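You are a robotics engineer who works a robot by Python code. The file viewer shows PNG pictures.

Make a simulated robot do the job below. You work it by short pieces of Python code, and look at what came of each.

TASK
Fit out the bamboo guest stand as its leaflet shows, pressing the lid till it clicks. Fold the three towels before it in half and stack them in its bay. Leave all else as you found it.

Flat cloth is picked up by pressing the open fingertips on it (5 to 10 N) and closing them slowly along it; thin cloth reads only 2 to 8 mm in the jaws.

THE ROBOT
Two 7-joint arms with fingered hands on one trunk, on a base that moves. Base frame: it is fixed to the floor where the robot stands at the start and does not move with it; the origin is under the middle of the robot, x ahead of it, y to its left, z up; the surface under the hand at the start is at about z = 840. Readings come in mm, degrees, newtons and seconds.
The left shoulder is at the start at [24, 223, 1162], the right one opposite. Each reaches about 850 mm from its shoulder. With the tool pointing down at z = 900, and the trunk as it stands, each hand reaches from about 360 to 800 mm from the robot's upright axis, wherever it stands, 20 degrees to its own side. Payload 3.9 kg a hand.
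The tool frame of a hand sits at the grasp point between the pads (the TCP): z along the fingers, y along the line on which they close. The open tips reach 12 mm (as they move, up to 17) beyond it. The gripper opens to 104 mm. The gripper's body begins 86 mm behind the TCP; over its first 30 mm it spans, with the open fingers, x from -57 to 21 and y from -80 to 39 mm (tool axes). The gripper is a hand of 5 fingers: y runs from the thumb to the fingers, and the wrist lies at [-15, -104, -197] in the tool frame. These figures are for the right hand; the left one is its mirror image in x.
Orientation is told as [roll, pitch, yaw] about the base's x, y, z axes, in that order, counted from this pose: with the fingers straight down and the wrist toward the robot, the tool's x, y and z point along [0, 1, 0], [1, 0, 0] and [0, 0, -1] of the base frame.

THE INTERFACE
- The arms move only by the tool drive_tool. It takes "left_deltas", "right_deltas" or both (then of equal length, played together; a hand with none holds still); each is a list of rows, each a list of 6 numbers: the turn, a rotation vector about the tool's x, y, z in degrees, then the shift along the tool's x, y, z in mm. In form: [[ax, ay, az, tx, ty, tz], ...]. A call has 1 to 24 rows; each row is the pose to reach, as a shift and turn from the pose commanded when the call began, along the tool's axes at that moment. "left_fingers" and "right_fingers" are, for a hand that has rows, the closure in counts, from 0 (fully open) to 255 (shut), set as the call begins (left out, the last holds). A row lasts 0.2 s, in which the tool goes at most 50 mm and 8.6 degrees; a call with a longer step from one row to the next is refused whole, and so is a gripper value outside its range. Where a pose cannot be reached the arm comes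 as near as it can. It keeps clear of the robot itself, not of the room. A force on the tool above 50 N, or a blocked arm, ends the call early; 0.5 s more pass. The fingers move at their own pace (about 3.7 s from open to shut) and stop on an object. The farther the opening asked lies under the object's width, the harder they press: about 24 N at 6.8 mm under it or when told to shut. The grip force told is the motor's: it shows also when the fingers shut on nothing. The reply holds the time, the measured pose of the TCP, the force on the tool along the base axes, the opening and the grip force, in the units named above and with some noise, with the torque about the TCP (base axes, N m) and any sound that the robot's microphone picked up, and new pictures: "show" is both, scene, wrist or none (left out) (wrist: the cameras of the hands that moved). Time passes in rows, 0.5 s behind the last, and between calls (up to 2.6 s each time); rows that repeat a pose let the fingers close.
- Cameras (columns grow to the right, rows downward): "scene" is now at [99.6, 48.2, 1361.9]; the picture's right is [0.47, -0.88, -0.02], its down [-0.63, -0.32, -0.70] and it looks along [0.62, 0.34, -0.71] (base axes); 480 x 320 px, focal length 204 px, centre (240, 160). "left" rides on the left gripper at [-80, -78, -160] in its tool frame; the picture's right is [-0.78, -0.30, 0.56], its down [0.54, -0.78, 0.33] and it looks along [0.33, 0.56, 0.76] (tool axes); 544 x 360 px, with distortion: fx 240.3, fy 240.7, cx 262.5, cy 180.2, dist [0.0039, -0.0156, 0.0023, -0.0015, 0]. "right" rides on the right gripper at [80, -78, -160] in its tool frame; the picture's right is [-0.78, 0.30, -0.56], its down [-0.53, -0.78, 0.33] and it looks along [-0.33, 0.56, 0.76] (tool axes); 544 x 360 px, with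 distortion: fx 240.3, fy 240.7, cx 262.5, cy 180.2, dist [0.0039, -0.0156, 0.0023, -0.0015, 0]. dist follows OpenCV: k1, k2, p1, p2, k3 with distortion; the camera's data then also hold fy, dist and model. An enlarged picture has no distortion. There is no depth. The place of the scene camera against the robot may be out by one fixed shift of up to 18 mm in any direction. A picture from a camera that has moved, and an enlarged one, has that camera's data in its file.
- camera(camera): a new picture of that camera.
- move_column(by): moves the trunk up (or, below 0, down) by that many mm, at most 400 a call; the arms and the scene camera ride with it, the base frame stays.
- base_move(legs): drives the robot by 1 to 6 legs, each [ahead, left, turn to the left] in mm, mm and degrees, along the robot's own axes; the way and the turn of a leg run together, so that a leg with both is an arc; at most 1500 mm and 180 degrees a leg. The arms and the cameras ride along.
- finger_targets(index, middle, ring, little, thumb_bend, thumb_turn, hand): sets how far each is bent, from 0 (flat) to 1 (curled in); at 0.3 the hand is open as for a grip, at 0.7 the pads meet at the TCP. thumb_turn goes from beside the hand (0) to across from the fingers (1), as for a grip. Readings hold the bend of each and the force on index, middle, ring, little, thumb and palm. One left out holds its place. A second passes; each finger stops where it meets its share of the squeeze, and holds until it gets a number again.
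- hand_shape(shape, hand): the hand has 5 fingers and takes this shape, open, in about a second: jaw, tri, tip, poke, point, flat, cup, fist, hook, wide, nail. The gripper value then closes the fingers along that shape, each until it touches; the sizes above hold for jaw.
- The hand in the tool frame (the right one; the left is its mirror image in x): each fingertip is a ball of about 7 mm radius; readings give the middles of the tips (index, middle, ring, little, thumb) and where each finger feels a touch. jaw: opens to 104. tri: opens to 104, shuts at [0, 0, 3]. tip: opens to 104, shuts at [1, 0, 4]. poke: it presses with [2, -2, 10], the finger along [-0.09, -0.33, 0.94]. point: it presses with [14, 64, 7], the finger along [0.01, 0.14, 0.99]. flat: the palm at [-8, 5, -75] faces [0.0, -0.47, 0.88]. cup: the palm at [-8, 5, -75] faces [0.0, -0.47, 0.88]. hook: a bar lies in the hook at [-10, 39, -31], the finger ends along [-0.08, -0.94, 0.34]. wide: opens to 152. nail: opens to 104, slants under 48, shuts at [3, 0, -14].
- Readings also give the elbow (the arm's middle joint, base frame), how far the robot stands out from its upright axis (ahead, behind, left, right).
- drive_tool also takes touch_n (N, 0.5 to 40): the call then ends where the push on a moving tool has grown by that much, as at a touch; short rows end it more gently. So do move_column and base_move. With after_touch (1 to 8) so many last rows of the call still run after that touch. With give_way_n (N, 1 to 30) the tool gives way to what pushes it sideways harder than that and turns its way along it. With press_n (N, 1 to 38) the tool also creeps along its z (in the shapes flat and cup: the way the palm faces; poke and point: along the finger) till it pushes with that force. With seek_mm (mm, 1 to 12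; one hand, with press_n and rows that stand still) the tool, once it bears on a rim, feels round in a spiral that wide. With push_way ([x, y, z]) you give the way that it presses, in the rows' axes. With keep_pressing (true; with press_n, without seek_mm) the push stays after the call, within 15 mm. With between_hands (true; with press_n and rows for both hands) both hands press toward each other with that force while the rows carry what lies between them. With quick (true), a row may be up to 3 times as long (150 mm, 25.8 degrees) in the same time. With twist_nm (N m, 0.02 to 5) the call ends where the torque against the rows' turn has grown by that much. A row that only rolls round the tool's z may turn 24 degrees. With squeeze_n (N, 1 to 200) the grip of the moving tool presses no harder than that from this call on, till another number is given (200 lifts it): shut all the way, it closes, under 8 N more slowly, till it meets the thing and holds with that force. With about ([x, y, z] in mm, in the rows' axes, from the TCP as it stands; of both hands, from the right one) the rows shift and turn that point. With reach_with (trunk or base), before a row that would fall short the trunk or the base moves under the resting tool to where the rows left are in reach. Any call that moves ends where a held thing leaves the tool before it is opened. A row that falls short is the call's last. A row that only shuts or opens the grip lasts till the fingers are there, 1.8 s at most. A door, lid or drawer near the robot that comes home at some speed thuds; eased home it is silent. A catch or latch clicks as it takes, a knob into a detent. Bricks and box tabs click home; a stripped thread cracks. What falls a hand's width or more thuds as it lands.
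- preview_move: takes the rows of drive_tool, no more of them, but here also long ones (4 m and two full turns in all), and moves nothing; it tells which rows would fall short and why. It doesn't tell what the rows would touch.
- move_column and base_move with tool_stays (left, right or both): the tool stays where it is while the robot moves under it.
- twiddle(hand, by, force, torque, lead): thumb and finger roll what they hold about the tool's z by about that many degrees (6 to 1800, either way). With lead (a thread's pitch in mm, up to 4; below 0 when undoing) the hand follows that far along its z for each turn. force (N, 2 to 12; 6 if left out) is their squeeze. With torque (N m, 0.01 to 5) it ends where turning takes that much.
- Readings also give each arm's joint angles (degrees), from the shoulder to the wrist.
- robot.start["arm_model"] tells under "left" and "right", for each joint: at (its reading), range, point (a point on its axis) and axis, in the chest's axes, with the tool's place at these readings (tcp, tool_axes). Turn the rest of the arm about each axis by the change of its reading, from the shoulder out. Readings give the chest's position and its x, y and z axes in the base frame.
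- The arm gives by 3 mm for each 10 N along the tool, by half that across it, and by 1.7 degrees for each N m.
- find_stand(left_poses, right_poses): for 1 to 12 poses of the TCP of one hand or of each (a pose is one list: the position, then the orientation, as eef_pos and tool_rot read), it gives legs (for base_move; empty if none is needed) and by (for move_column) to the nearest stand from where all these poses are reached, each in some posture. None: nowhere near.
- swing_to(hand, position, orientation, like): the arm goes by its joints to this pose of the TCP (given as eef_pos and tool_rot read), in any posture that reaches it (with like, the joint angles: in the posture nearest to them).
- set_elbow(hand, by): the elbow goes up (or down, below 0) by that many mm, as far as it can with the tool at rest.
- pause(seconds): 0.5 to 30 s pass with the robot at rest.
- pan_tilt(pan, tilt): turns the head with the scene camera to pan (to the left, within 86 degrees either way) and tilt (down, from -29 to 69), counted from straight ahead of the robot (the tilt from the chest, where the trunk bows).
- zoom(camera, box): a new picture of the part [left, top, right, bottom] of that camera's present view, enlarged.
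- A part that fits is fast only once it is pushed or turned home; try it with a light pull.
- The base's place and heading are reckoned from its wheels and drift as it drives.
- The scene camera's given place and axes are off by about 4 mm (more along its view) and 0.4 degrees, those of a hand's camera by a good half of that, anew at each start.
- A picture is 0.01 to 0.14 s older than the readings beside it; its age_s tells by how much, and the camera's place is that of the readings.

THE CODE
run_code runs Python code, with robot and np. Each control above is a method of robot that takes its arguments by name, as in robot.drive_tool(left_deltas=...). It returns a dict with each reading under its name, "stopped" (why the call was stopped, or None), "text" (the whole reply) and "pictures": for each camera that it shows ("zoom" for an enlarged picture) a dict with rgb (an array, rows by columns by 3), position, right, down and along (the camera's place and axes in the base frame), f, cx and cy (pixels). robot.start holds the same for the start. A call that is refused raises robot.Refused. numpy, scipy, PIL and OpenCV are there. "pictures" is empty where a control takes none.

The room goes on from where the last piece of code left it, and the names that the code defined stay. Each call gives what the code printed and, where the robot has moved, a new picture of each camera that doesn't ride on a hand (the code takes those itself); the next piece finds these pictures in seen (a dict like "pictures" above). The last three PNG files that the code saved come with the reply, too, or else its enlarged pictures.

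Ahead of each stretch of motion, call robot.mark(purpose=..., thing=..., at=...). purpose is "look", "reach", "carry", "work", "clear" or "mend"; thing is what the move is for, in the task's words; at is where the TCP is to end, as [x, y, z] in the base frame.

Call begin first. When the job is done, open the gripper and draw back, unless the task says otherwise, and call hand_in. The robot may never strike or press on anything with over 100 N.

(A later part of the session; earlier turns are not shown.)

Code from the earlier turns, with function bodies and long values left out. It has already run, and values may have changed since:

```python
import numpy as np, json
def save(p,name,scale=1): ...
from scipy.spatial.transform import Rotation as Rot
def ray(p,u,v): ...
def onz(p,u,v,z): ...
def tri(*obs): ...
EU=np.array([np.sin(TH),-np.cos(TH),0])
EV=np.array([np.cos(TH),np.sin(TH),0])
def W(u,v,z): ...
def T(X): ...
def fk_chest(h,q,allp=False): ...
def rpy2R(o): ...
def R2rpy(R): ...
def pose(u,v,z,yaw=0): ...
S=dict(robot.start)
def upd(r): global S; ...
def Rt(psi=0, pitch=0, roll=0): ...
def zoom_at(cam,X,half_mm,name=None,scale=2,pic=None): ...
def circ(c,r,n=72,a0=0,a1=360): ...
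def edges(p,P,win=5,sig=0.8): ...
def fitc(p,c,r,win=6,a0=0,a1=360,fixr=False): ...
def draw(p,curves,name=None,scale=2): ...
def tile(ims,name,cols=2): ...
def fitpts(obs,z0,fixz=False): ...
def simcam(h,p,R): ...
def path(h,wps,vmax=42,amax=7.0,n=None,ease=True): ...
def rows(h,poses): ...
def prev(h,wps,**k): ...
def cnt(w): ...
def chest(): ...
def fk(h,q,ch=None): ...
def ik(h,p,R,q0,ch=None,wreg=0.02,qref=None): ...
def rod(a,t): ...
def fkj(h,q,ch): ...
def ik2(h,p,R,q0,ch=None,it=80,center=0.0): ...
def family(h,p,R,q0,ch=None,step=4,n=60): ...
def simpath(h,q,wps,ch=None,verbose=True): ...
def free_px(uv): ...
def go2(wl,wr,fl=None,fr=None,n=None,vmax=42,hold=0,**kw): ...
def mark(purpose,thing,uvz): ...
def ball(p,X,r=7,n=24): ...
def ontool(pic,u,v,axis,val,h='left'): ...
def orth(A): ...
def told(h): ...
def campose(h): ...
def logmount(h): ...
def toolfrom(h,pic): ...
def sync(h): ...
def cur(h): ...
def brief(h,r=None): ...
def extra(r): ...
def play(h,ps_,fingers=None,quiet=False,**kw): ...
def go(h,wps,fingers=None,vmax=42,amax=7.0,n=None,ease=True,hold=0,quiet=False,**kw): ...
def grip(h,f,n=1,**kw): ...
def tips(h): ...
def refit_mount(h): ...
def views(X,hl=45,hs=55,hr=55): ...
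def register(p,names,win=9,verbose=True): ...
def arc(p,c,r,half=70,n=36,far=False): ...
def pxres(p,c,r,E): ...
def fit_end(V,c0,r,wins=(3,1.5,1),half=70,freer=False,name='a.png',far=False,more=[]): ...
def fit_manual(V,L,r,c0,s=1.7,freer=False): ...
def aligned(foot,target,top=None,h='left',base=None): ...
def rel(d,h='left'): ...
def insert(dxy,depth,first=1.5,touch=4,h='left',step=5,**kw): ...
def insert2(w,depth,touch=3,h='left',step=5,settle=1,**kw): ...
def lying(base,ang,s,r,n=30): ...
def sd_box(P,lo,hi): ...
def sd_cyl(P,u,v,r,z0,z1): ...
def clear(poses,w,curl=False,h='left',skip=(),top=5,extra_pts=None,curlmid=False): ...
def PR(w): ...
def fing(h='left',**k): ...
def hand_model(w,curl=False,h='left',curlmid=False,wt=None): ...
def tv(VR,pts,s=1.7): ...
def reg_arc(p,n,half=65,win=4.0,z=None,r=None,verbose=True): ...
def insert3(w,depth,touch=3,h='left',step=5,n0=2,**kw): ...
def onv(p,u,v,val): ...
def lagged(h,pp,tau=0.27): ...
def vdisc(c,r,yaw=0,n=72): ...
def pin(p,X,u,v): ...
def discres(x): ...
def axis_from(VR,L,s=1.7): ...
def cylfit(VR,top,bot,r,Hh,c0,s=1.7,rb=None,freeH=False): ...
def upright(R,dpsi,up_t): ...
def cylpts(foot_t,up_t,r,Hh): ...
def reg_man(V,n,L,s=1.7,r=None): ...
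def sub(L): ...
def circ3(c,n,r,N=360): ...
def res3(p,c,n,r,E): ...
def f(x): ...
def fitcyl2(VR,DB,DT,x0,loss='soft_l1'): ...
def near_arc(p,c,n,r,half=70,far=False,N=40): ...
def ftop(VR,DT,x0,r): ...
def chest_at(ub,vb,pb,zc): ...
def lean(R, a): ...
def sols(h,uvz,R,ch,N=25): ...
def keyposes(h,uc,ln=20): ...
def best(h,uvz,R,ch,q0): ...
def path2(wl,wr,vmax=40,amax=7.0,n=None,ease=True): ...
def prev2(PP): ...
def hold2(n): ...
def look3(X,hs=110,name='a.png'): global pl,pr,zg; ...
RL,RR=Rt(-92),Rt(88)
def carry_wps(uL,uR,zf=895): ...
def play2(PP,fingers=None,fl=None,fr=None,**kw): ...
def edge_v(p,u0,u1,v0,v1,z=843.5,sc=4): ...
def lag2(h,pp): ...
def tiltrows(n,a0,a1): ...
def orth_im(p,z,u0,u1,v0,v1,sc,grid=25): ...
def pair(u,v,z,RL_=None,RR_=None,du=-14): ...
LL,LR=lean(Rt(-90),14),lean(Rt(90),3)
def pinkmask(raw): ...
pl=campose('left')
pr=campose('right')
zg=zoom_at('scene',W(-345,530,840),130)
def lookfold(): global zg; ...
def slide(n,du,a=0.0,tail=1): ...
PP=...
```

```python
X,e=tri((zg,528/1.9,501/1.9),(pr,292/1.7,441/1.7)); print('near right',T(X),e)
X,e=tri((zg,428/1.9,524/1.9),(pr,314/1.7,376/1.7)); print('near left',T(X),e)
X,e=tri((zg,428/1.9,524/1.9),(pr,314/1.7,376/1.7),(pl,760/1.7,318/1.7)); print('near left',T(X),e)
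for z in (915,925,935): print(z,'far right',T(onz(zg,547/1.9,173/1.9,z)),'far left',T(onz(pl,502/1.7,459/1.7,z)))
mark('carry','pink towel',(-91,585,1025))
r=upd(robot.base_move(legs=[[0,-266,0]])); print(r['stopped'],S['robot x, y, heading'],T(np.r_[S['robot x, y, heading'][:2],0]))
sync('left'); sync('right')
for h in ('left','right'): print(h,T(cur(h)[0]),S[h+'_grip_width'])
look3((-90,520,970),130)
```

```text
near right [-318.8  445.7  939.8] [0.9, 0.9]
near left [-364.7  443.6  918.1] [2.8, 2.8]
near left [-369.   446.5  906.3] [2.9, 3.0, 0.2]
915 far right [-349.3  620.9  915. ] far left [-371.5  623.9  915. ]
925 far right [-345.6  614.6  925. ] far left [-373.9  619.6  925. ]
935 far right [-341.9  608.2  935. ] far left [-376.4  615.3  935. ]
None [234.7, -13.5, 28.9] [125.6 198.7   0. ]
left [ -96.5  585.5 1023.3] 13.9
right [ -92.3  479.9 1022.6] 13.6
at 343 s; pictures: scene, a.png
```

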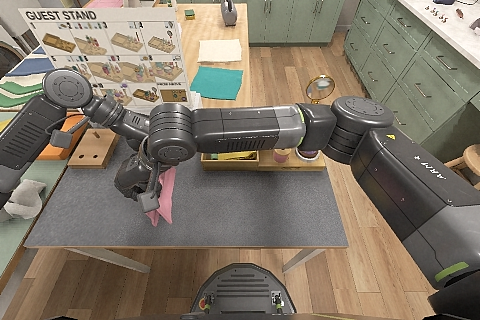

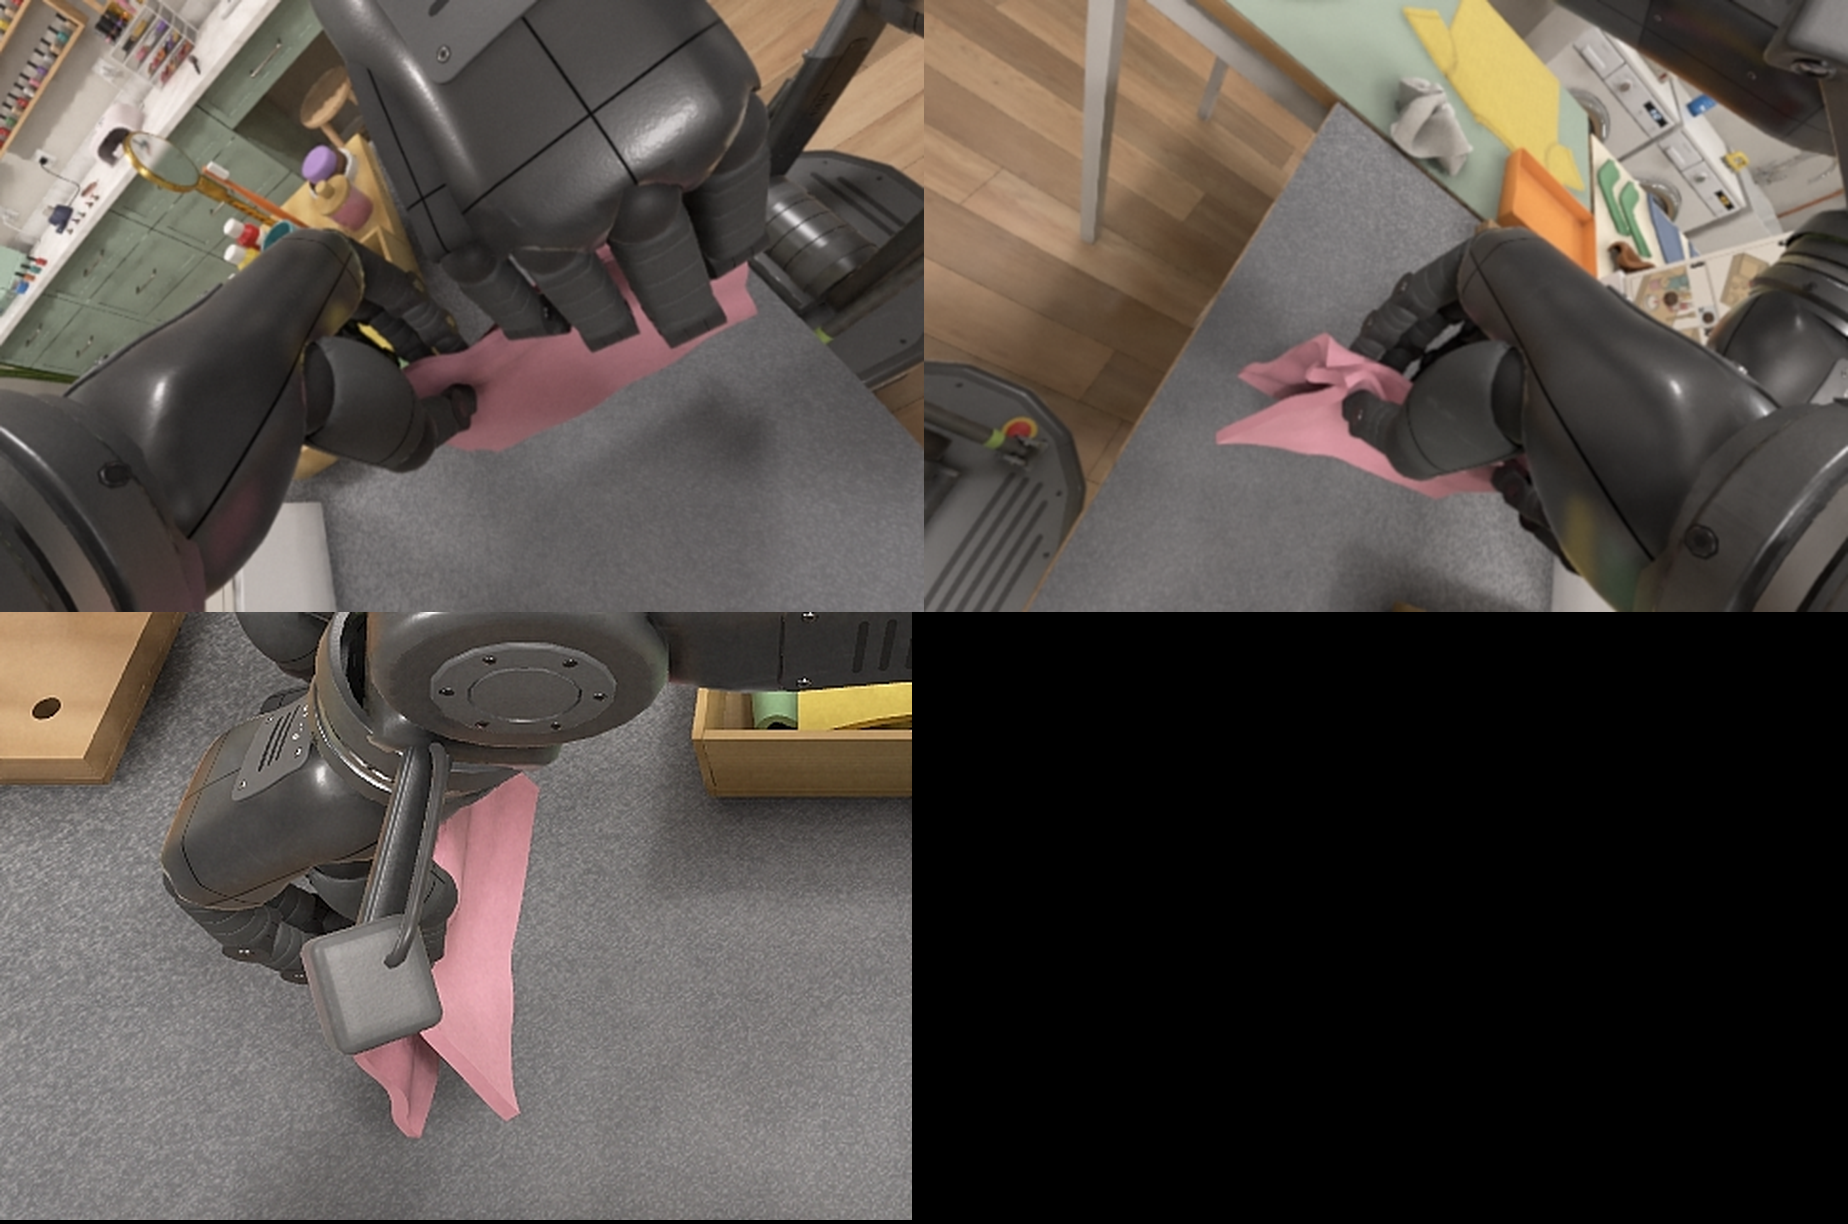

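```python
dv=106.0
a1=pair(20,700,1038,lean(Rt(-91),7),lean(Rt(89),1.5),du=0); a2=pair(143,827,1032,LL,LR,du=-3)
PP=path2([a1[0],a2[0]],[a1[1],a2[1]],vmax=30)
prev2(PP)
clear(lagged('left',PP['left']),14,h='left'); clear(lagged('right',PP['right']),14,h='right')
mark('carry','pink towel',(143,827,1032))
r=play2(PP)
look3((110,775,920),130)
```

```text
13 every row is in reach
clearance [((67.8, 'wrist', 84), 'leaflet3'), ((76.7, 'index', 85), 'green'), ((84.6, 'index', 85), 'tumbler'), ((110.0, 'middle', 85), 'yellow'), ((112.0, 'middle', 85), 'brushhead')]
clearance [((88.7, 'thumb', 85), 'tumbler'), ((116.9, 'thumb', 85), 'brushhead'), ((120.8, 'thumb', 85), 'wallR'), ((122.1, 'index', 60), 'wallF'), ((123.9, 'thumb', 85), 'knob')]
left t 347.8 uvz [ 144.5  826.5 1032. ] rpy [ 14.2   0.1 -90. ] F [ 0.4 -2.1  0.5] M [ 0.08 -0.03  0.04] w 13.9 ff 8.0 [0.1, 0.1, 0.0, 0.0, 0.1, 0.0] stop None
   cam-derived [ 144.5  826.4 1031.9] cmd [ 143.  827. 1032.] q [ 72.   2. -48.  44.  74. -73. -66.] el [ -97.  524. 1178.] tips [[-5.6, 13.2, 3.6], [11.1, 13.4, 3.6], [27.1, 7.7, -0.2], [43.4, 12.1, -12.3], [-0.8, -9.0, 0.6]]
right t 347.8 uvz [ 140.   720.4 1032. ] rpy [-2.8  0.  89.7] F [-0.3  1.4 -0.5] M [-0.02 -0.02  0.03] w 13.6 ff 7.6 [0.1, 0.1, 0.0, 0.0, 0.0, 0.0] stop None
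   cam-derived [ 140.2  720.2 1032. ] cmd [ 140.  721. 1032.] q [ 76.  23. -73.  74.  97. -68. -45.] el [ 457.  509. 1197.] tips [[5.8, 14.1, 3.9], [-11.1, 12.8, 2.7], [-26.5, 11.0, 0.8], [-42.2, 11.6, -11.5], [0.3, -9.6, 2.5]]
at 348 s; pictures: scene, a.png
```

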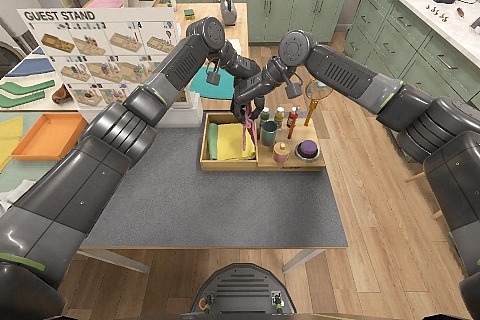

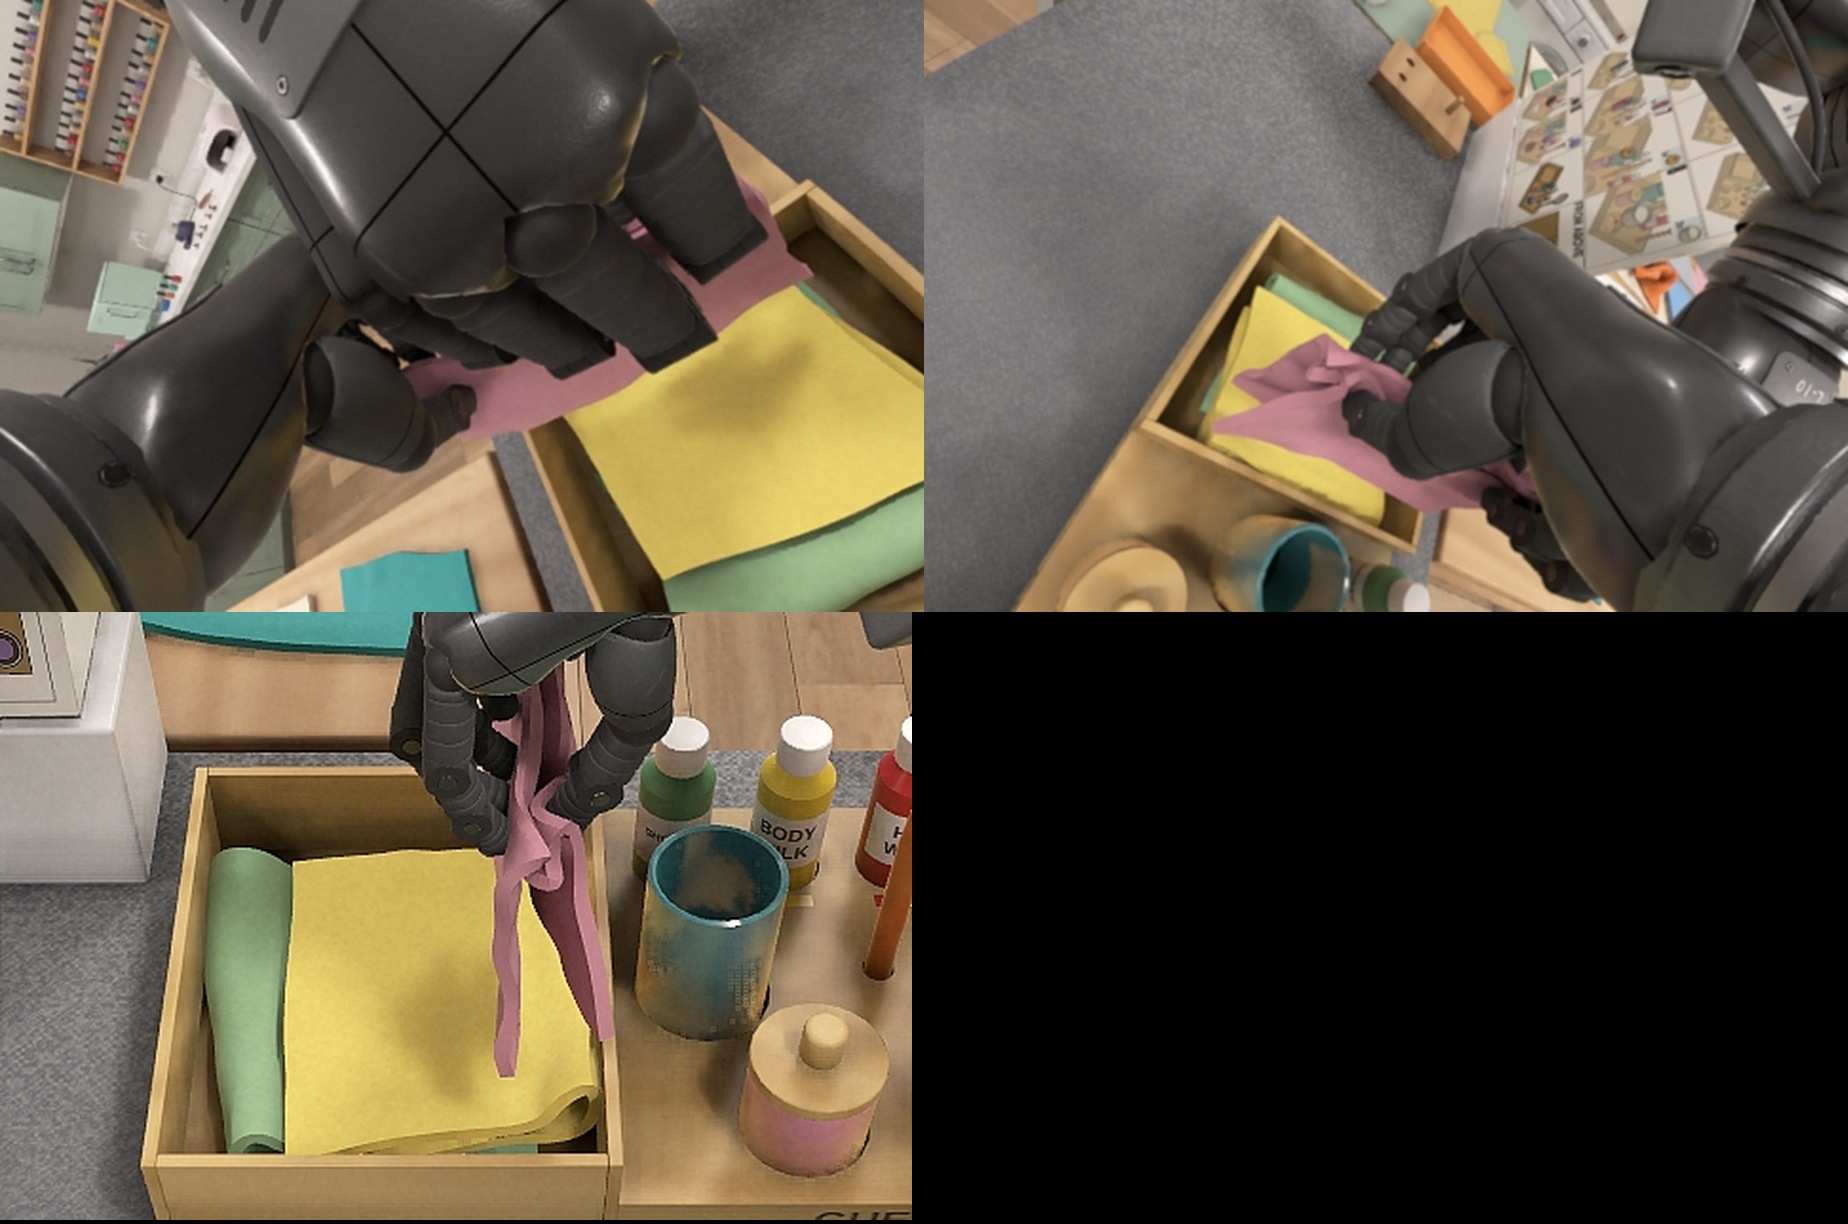

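```python
def Z(x,y): return (zg,x/1.9,(y-612)/1.9)
def RC(x,y): return (pr,(x-924)/1.7,y/1.7)
def LC(x,y): return (pl,x/1.7,y/1.7)
for nm,a,b in [('front-left outer',Z(141,1166),RC(1279,216)),('front-right inner',Z(608,1154),RC(1157,422)),('pink near left',Z(506,1075),RC(1234,382)),('pink near right',Z(606,1038),RC(1212,431)),('yellow loop near',Z(590,1087),RC(1205,436))]:
    X,e=tri(a,b); print(nm,T(X),e)
for nm,a in [('FL outer',Z(141,1166)),('FR inner',Z(608,1154)),('BL outer',Z(196,768)),('FL outer r',RC(1279,216)),('FR inner r',RC(1157,422)),('BR inner r',RC(1421,512)),('FR inner l',LC(808,193))]: print(nm,T(onz(*a,902)))
def onv(p,x,y,v):
    o,d=ray(p,x,y); return o+d*(v-o@EV)/(d@EV)
for a in [Z(320,1150),Z(400,1135),Z(500,1122),Z(545,1110),Z(570,1090),Z(595,1090),Z(590,1130)]: print(T(onv(*a,694)))
z1=zoom_at('scene',W(140,720,980),70); save(z1,'b.png',2)
```

```text
front-left outer [-16.3 661.8 898. ] [0.7, 0.7]
front-right inner [171.7 666.8 897.2] [0.5, 0.5]
pink near left [131.4 694.2 912.7] [1.3, 1.3]
pink near right [170.  689.8 941.9] [1.7, 1.7]
yellow loop near [166.6 697.1 900.6] [1.7, 1.7]
FL outer [-14.8 658.4 902. ]
FR inner [170.8 663.7 902. ]
BL outer [-13.8 886.9 902. ]
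FL outer r [-13.7 661.9 902. ]
FR inner r [172.9 666.  902. ]
BR inner r [149.5 887.8 902. ]
FR inner l [173.5 664.9 902. ]
[ 51.5 694.  861.7]
[ 86.1 694.  872.7]
[128.3 694.  881.9]
[146.9 694.  890.4]
[156.6 694.  904.1]
[166.8 694.  904.1]
[166.4 694.  876. ]
at 348 s; pictures: b.png
```

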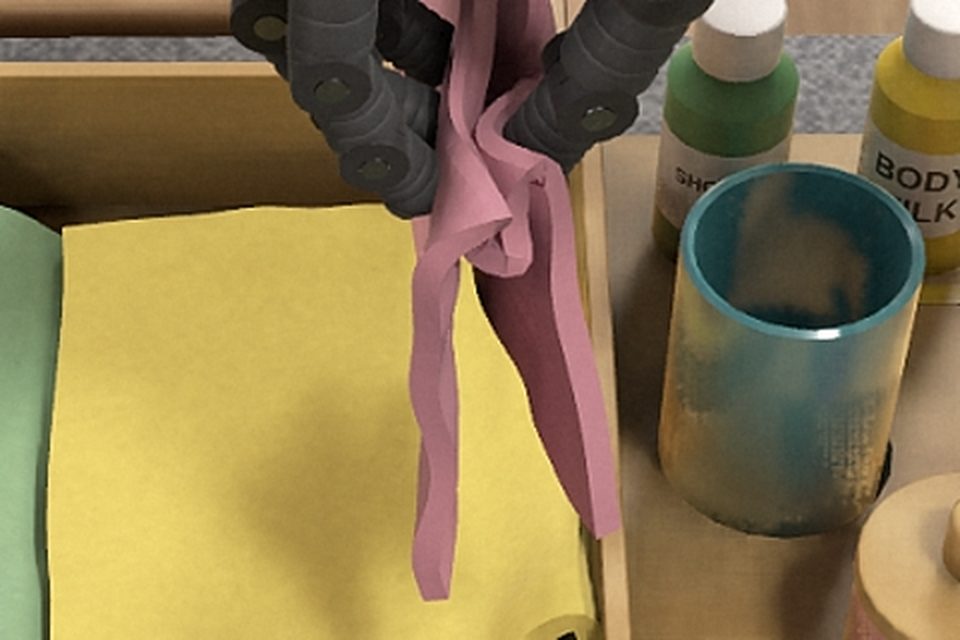

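```python
wp=[pair(u,827,z,du=-3) for u,z in [(157,1018),(157,1006),(135,993),(111,967)]]
PP=path2([w[0] for w in wp],[w[1] for w in wp],vmax=12)
prev2(PP)
clear(lagged('left',PP['left']),14,h='left'); clear(lagged('right',PP['right']),14,h='right')
mark('work','pink towel',(58,827,903))
r=play2(PP)
look3((110,775,920),110)
```

```text
9 every row is in reach
clearance [((48.9, 'middle', 29), 'green'), ((49.7, 'wrist', 63), 'leaflet3'), ((59.3, 'index', 28), 'tumbler'), ((68.3, 'index', 64), 'wallR'), ((71.5, 'ring', 64), 'wallB')]
clearance [((63.0, 'thumb', 28), 'tumbler'), ((69.5, 'index', 64), 'wallF'), ((71.7, 'thumb', 64), 'wallR'), ((97.0, 'thumb', 64), 'deck'), ((98.9, 'thumb', 25), 'jar')]
left t 350.7 uvz [111.7 826.3 966.4] rpy [ 14.2   0.1 -90. ] F [ 0.6 -1.7  0.9] M [0.08 0.05 0.02] w 13.9 ff 8.1 [0.1, 0.0, 0.0, 0.1, 0.1, 0.1] stop None
   cam-derived [111.7 826.4 966.6] cmd [111. 827. 967.] q [ 66.   5. -47.  44.  73. -69. -72.] el [-113.  512. 1144.] tips [[-5.6, 13.2, 3.6], [11.1, 13.4, 3.6], [27.1, 7.7, -0.2], [43.4, 12.1, -12.3], [-0.8, -9.0, 0.6]]
right t 350.7 uvz [108.  719.9 966.7] rpy [-2.8  0.  89.7] F [-0.1  1.4 -0.5] M [ 0.02 -0.02  0.  ] w 13.6 ff 8.2 [0.0, 0.0, 0.0, 0.0, 0.0, 0.0] stop None
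   cam-derived [108.  720.  966.8] cmd [108. 721. 967.] q [ 71.  18. -76.  69.  94. -62. -47.] el [ 429.  510. 1167.] tips [[5.8, 14.1, 3.9], [-11.1, 12.8, 2.7], [-26.5, 11.0, 0.8], [-42.2, 11.6, -11.5], [0.3, -9.6, 2.5]]
at 351 s; pictures: scene, a.png
```

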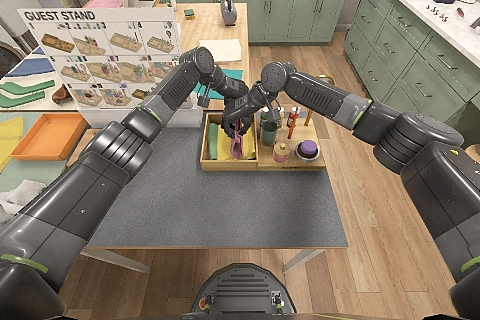

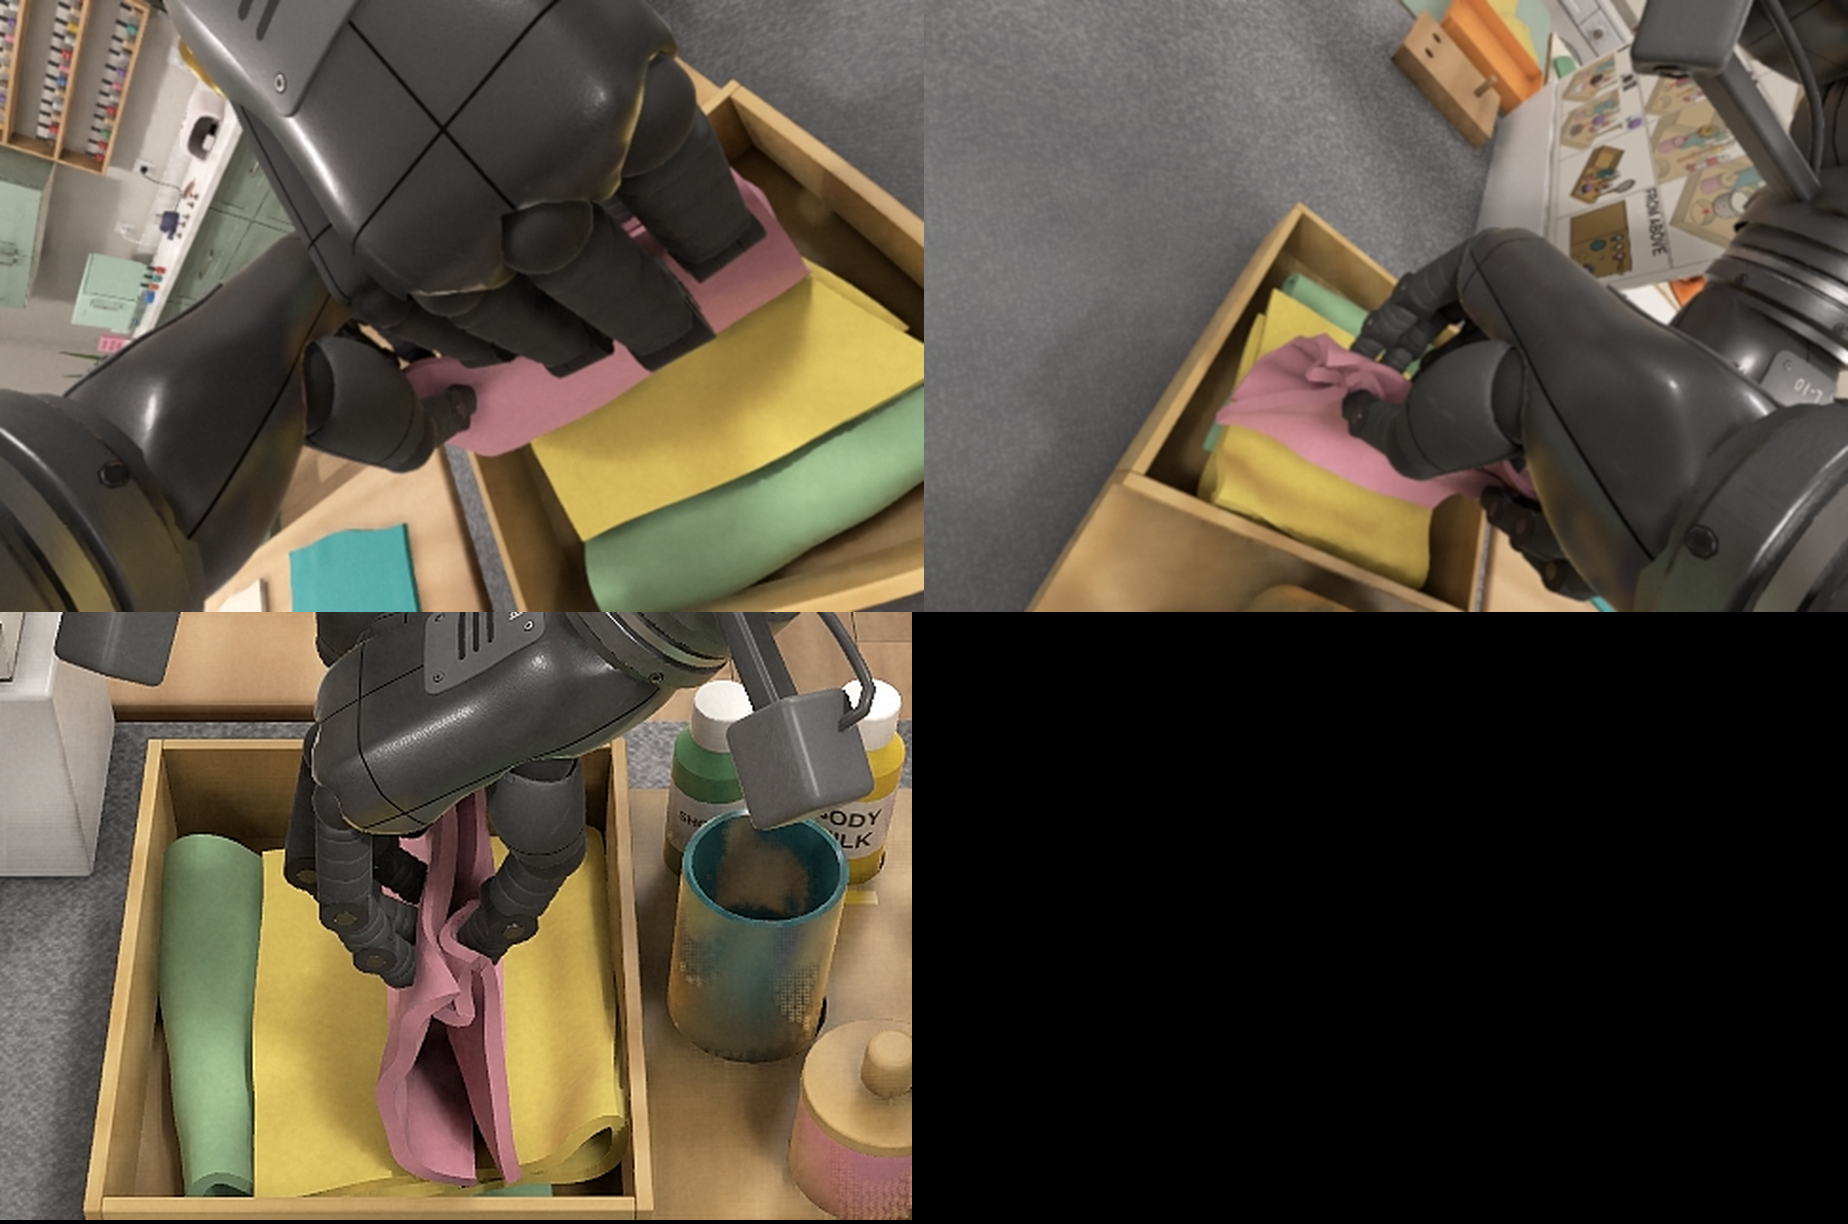

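```python
z1=zoom_at('scene',W(115,720,915),65); z2=zoom_at('right',W(120,740,900),80); z3=zoom_at('left',W(105,800,900),90)
tile([draw(z1,[],scale=1.9),draw(z2,[],scale=1.7),draw(z3,[],scale=1.7)],'a.png')
for a in [Z(474,1184),Z(516,1180),Z(405,1165),Z(378,1080)]: print(T(onv(*a,692)))
X,e=tri(Z(516,1180),RC(1218,420)); print(T(X),e)
```

```text
[116.5 692.  869.2]
[131.5 692.  871.7]
[ 92. 692. 881.]
[ 84.4 692.  929.8]
[131.8 689.6 874.7] [0.4, 0.4]
at 351 s; pictures: a.png
```

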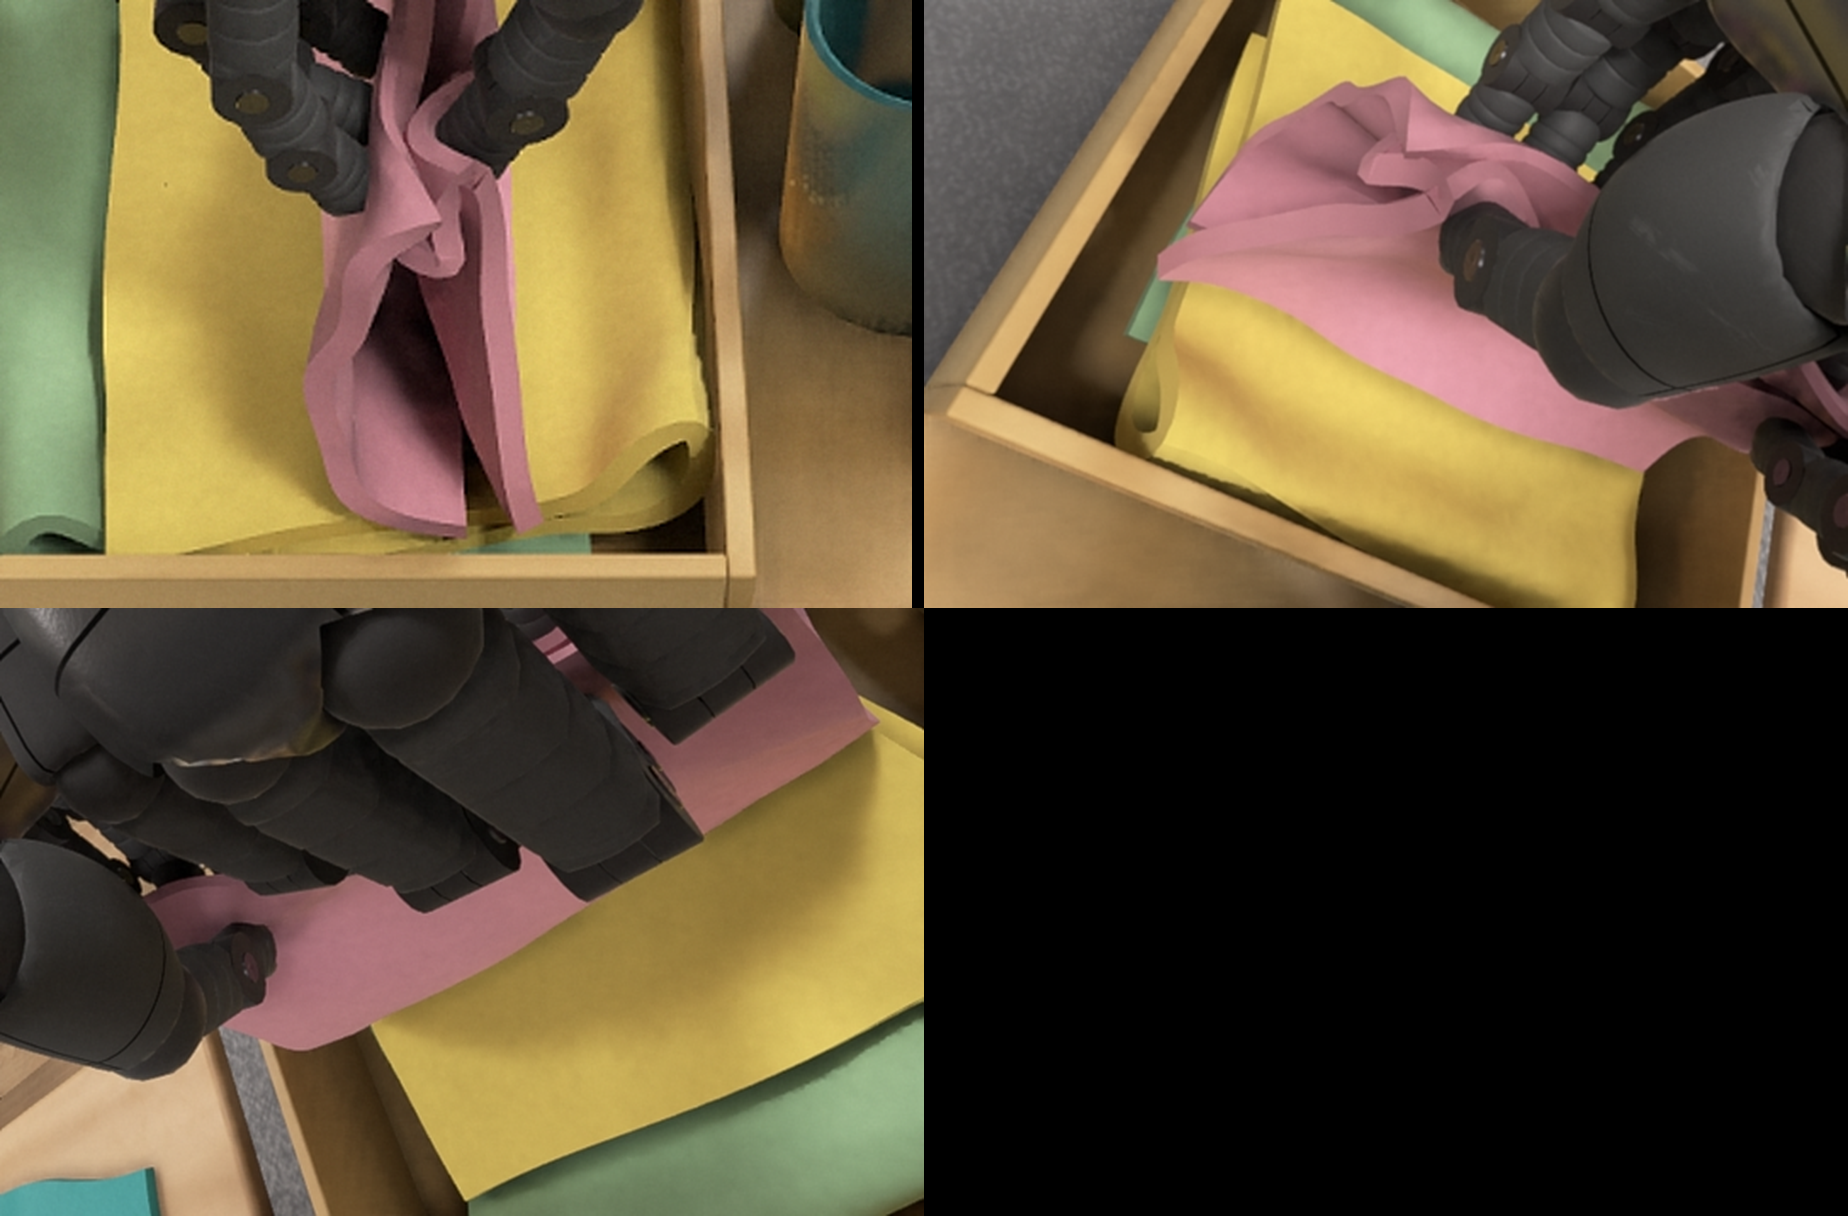

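```python
wp=[pair(u,828,z,du=-3) for u,z in [(130,995),(160,1011),(162,1001),(152,988),(133,967)]]
PP=path2([w[0] for w in wp],[w[1] for w in wp],vmax=10)
prev2(PP)
mark('mend','pink towel',(133,828,967))
r=play2(PP)
look3((120,775,920),100)
```

```text
14 every row is in reach
left t 353.9 uvz [133.9 827.9 965.9] rpy [ 14.2   0.1 -90. ] F [ 0.4 -2.3  0.4] M [ 0.07 -0.05  0.04] w 13.9 ff 7.9 [0.0, 0.0, 0.0, 0.0, 0.0, 0.0] stop None
   cam-derived [133.9 827.8 965.9] cmd [133. 828. 967.] q [ 68.   2. -49.  40.  74. -67. -72.] el [ -96.  515. 1152.] tips [[-5.6, 13.2, 3.6], [11.1, 13.4, 3.6], [27.1, 7.7, -0.2], [43.4, 12.1, -12.3], [-0.8, -9.0, 0.6]]
right t 353.9 uvz [130.1 721.6 966.4] rpy [-2.8  0.  90.2] F [-0.2  1.5 -0.6] M [ 0.02 -0.01  0.01] w 13.6 ff 8.6 [0.0, 0.1, 0.0, 0.1, 0.0, 0.0] stop None
   cam-derived [130.2 721.5 966.6] cmd [130. 722. 967.] q [ 71.  20. -75.  70.  95. -63. -50.] el [ 444.  505. 1166.] tips [[5.8, 14.1, 3.9], [-11.1, 12.8, 2.7], [-26.5, 11.0, 0.8], [-42.2, 11.6, -11.5], [0.3, -9.6, 2.5]]
at 354 s; pictures: scene, a.png
```

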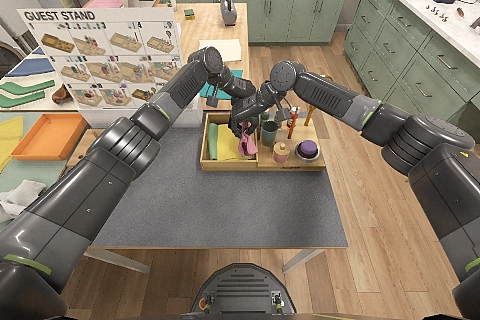

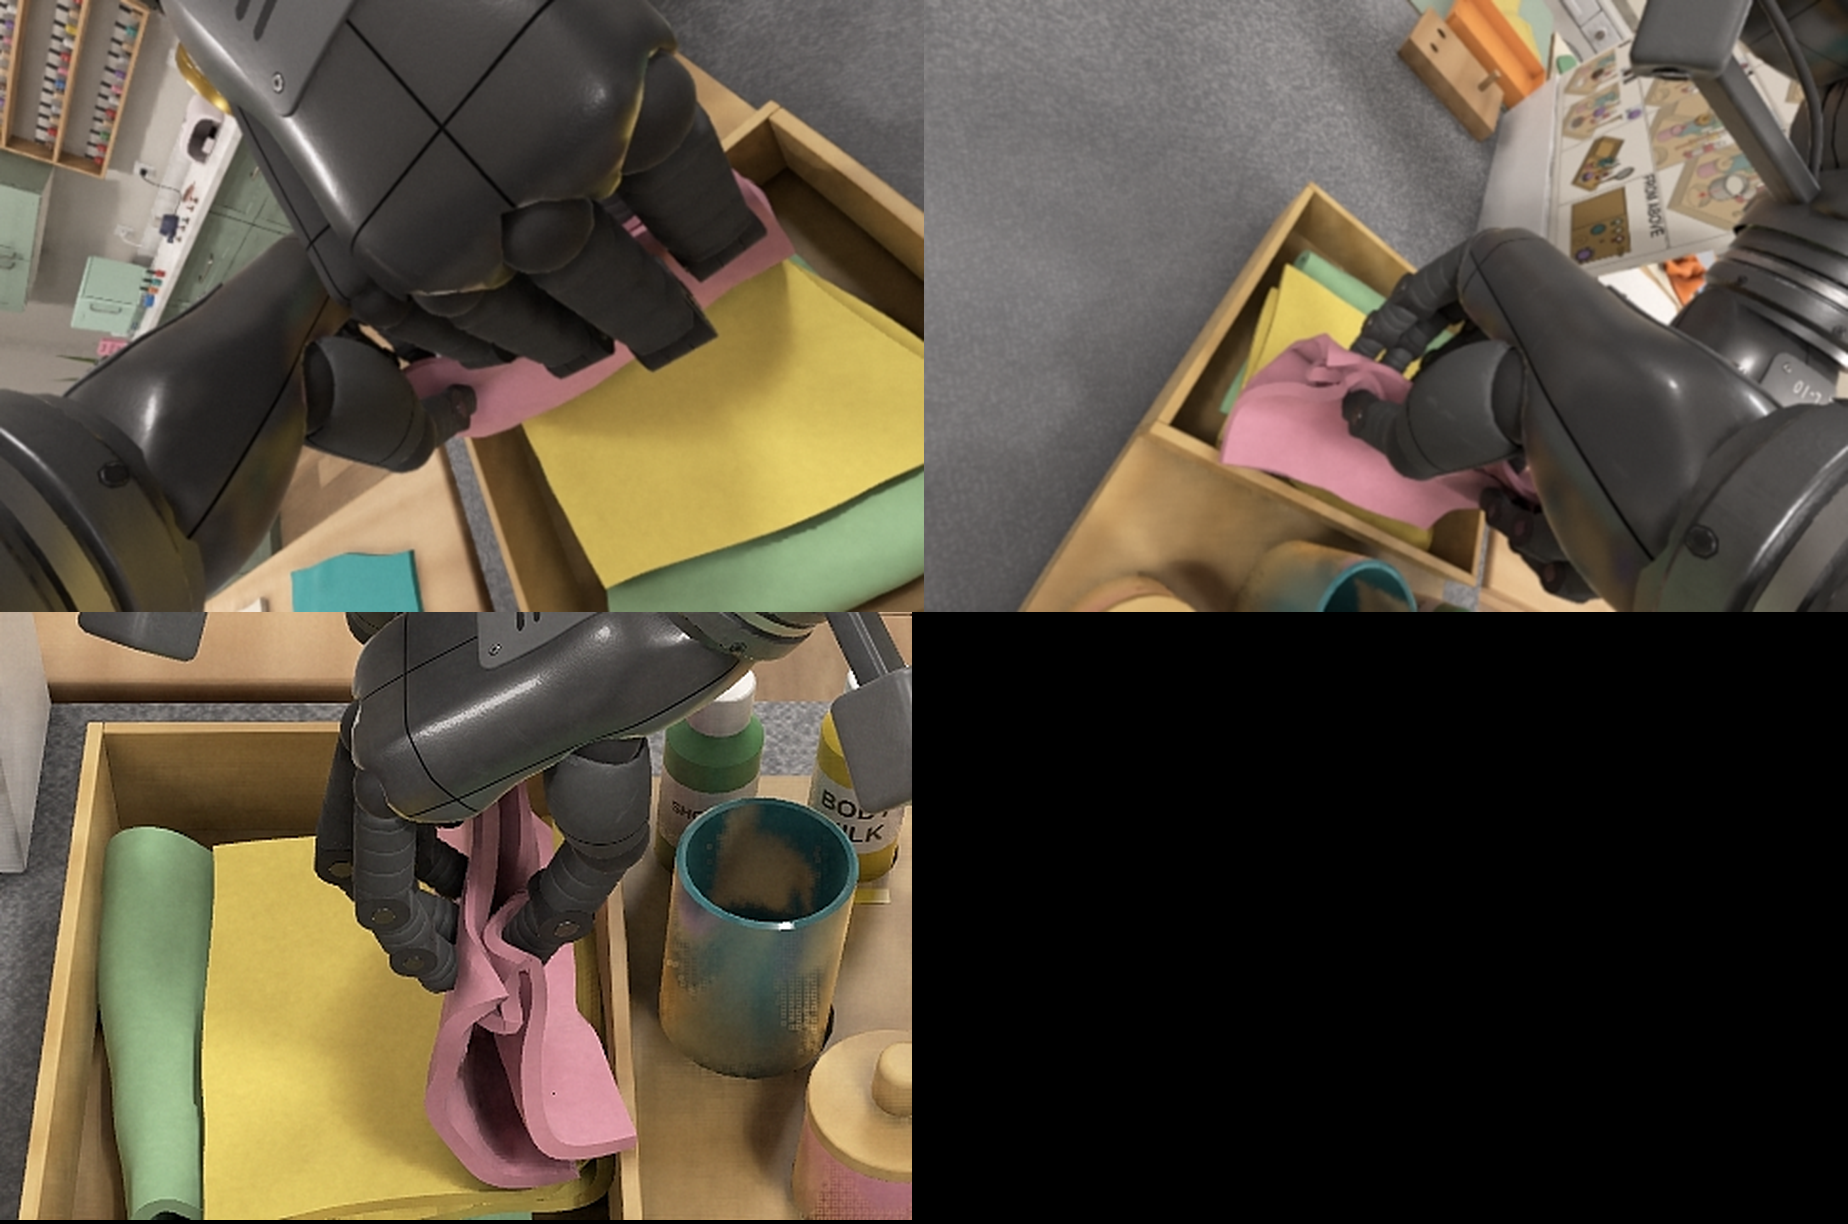

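```python
wp=[pair(u,828,z,du=-4) for u,z in [(112,944),(88,922),(66,904)]]
PP=path2([w[0] for w in wp],[w[1] for w in wp],vmax=12)
prev2(PP)
clear(lagged('left',PP['left']),14,h='left'); clear(lagged('right',PP['right']),14,h='right')
mark('work','pink towel',(66,828,904))
r=play2(PP)
look3((100,775,900),100)
```

```text
9 every row is in reach
clearance [((23.5, 'little', 64), 'wallB'), ((33.9, 'wrist', 64), 'leaflet2'), ((34.0, 'middle', 0), 'green'), ((35.5, 'wrist', 64), 'leaflet3'), ((41.1, 'thumb', 64), 'wallL')]
clearance [((36.6, 'middle', 64), 'wallL'), ((39.6, 'index', 64), 'wallF'), ((46.9, 'index', 64), 'floor'), ((52.3, 'thumb', 4), 'tumbler'), ((52.9, 'index', 64), 'table')]
left t 356.5 uvz [ 66.6 827.8 903.4] rpy [ 14.2   0.  -90. ] F [ 0.6 -2.   0.3] M [ 0.09 -0.05  0.05] w 13.9 ff 8.0 [0.0, 0.0, 0.1, 0.0, 0.1, 0.0] stop None
   cam-derived [ 66.5 827.8 903.3] cmd [ 66. 828. 904.] q [ 62.   8. -47.  38.  76. -66. -83.] el [-126.  502. 1123.] tips [[-5.6, 13.2, 3.6], [11.1, 13.4, 3.6], [27.1, 7.7, -0.2], [43.4, 12.1, -12.3], [-0.5, -8.3, 0.8]]
right t 356.5 uvz [ 62.2 721.6 903.6] rpy [-2.8  0.  90.2] F [-0.   0.8 -0.4] M [ 0.04 -0.07 -0.02] w 13.6 ff 7.8 [0.0, 0.1, 0.0, 0.1, 0.1, 0.0] stop None
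   cam-derived [ 62.2 721.6 903.6] cmd [ 62. 722. 904.] q [ 67.   8. -78.  58.  93. -57. -52.] el [ 377.  509. 1141.] tips [[5.8, 14.1, 3.9], [-11.1, 12.8, 2.7], [-26.5, 11.0, 0.8], [-42.2, 11.6, -11.5], [0.3, -9.6, 2.5]]
at 356 s; pictures: scene, a.png
```

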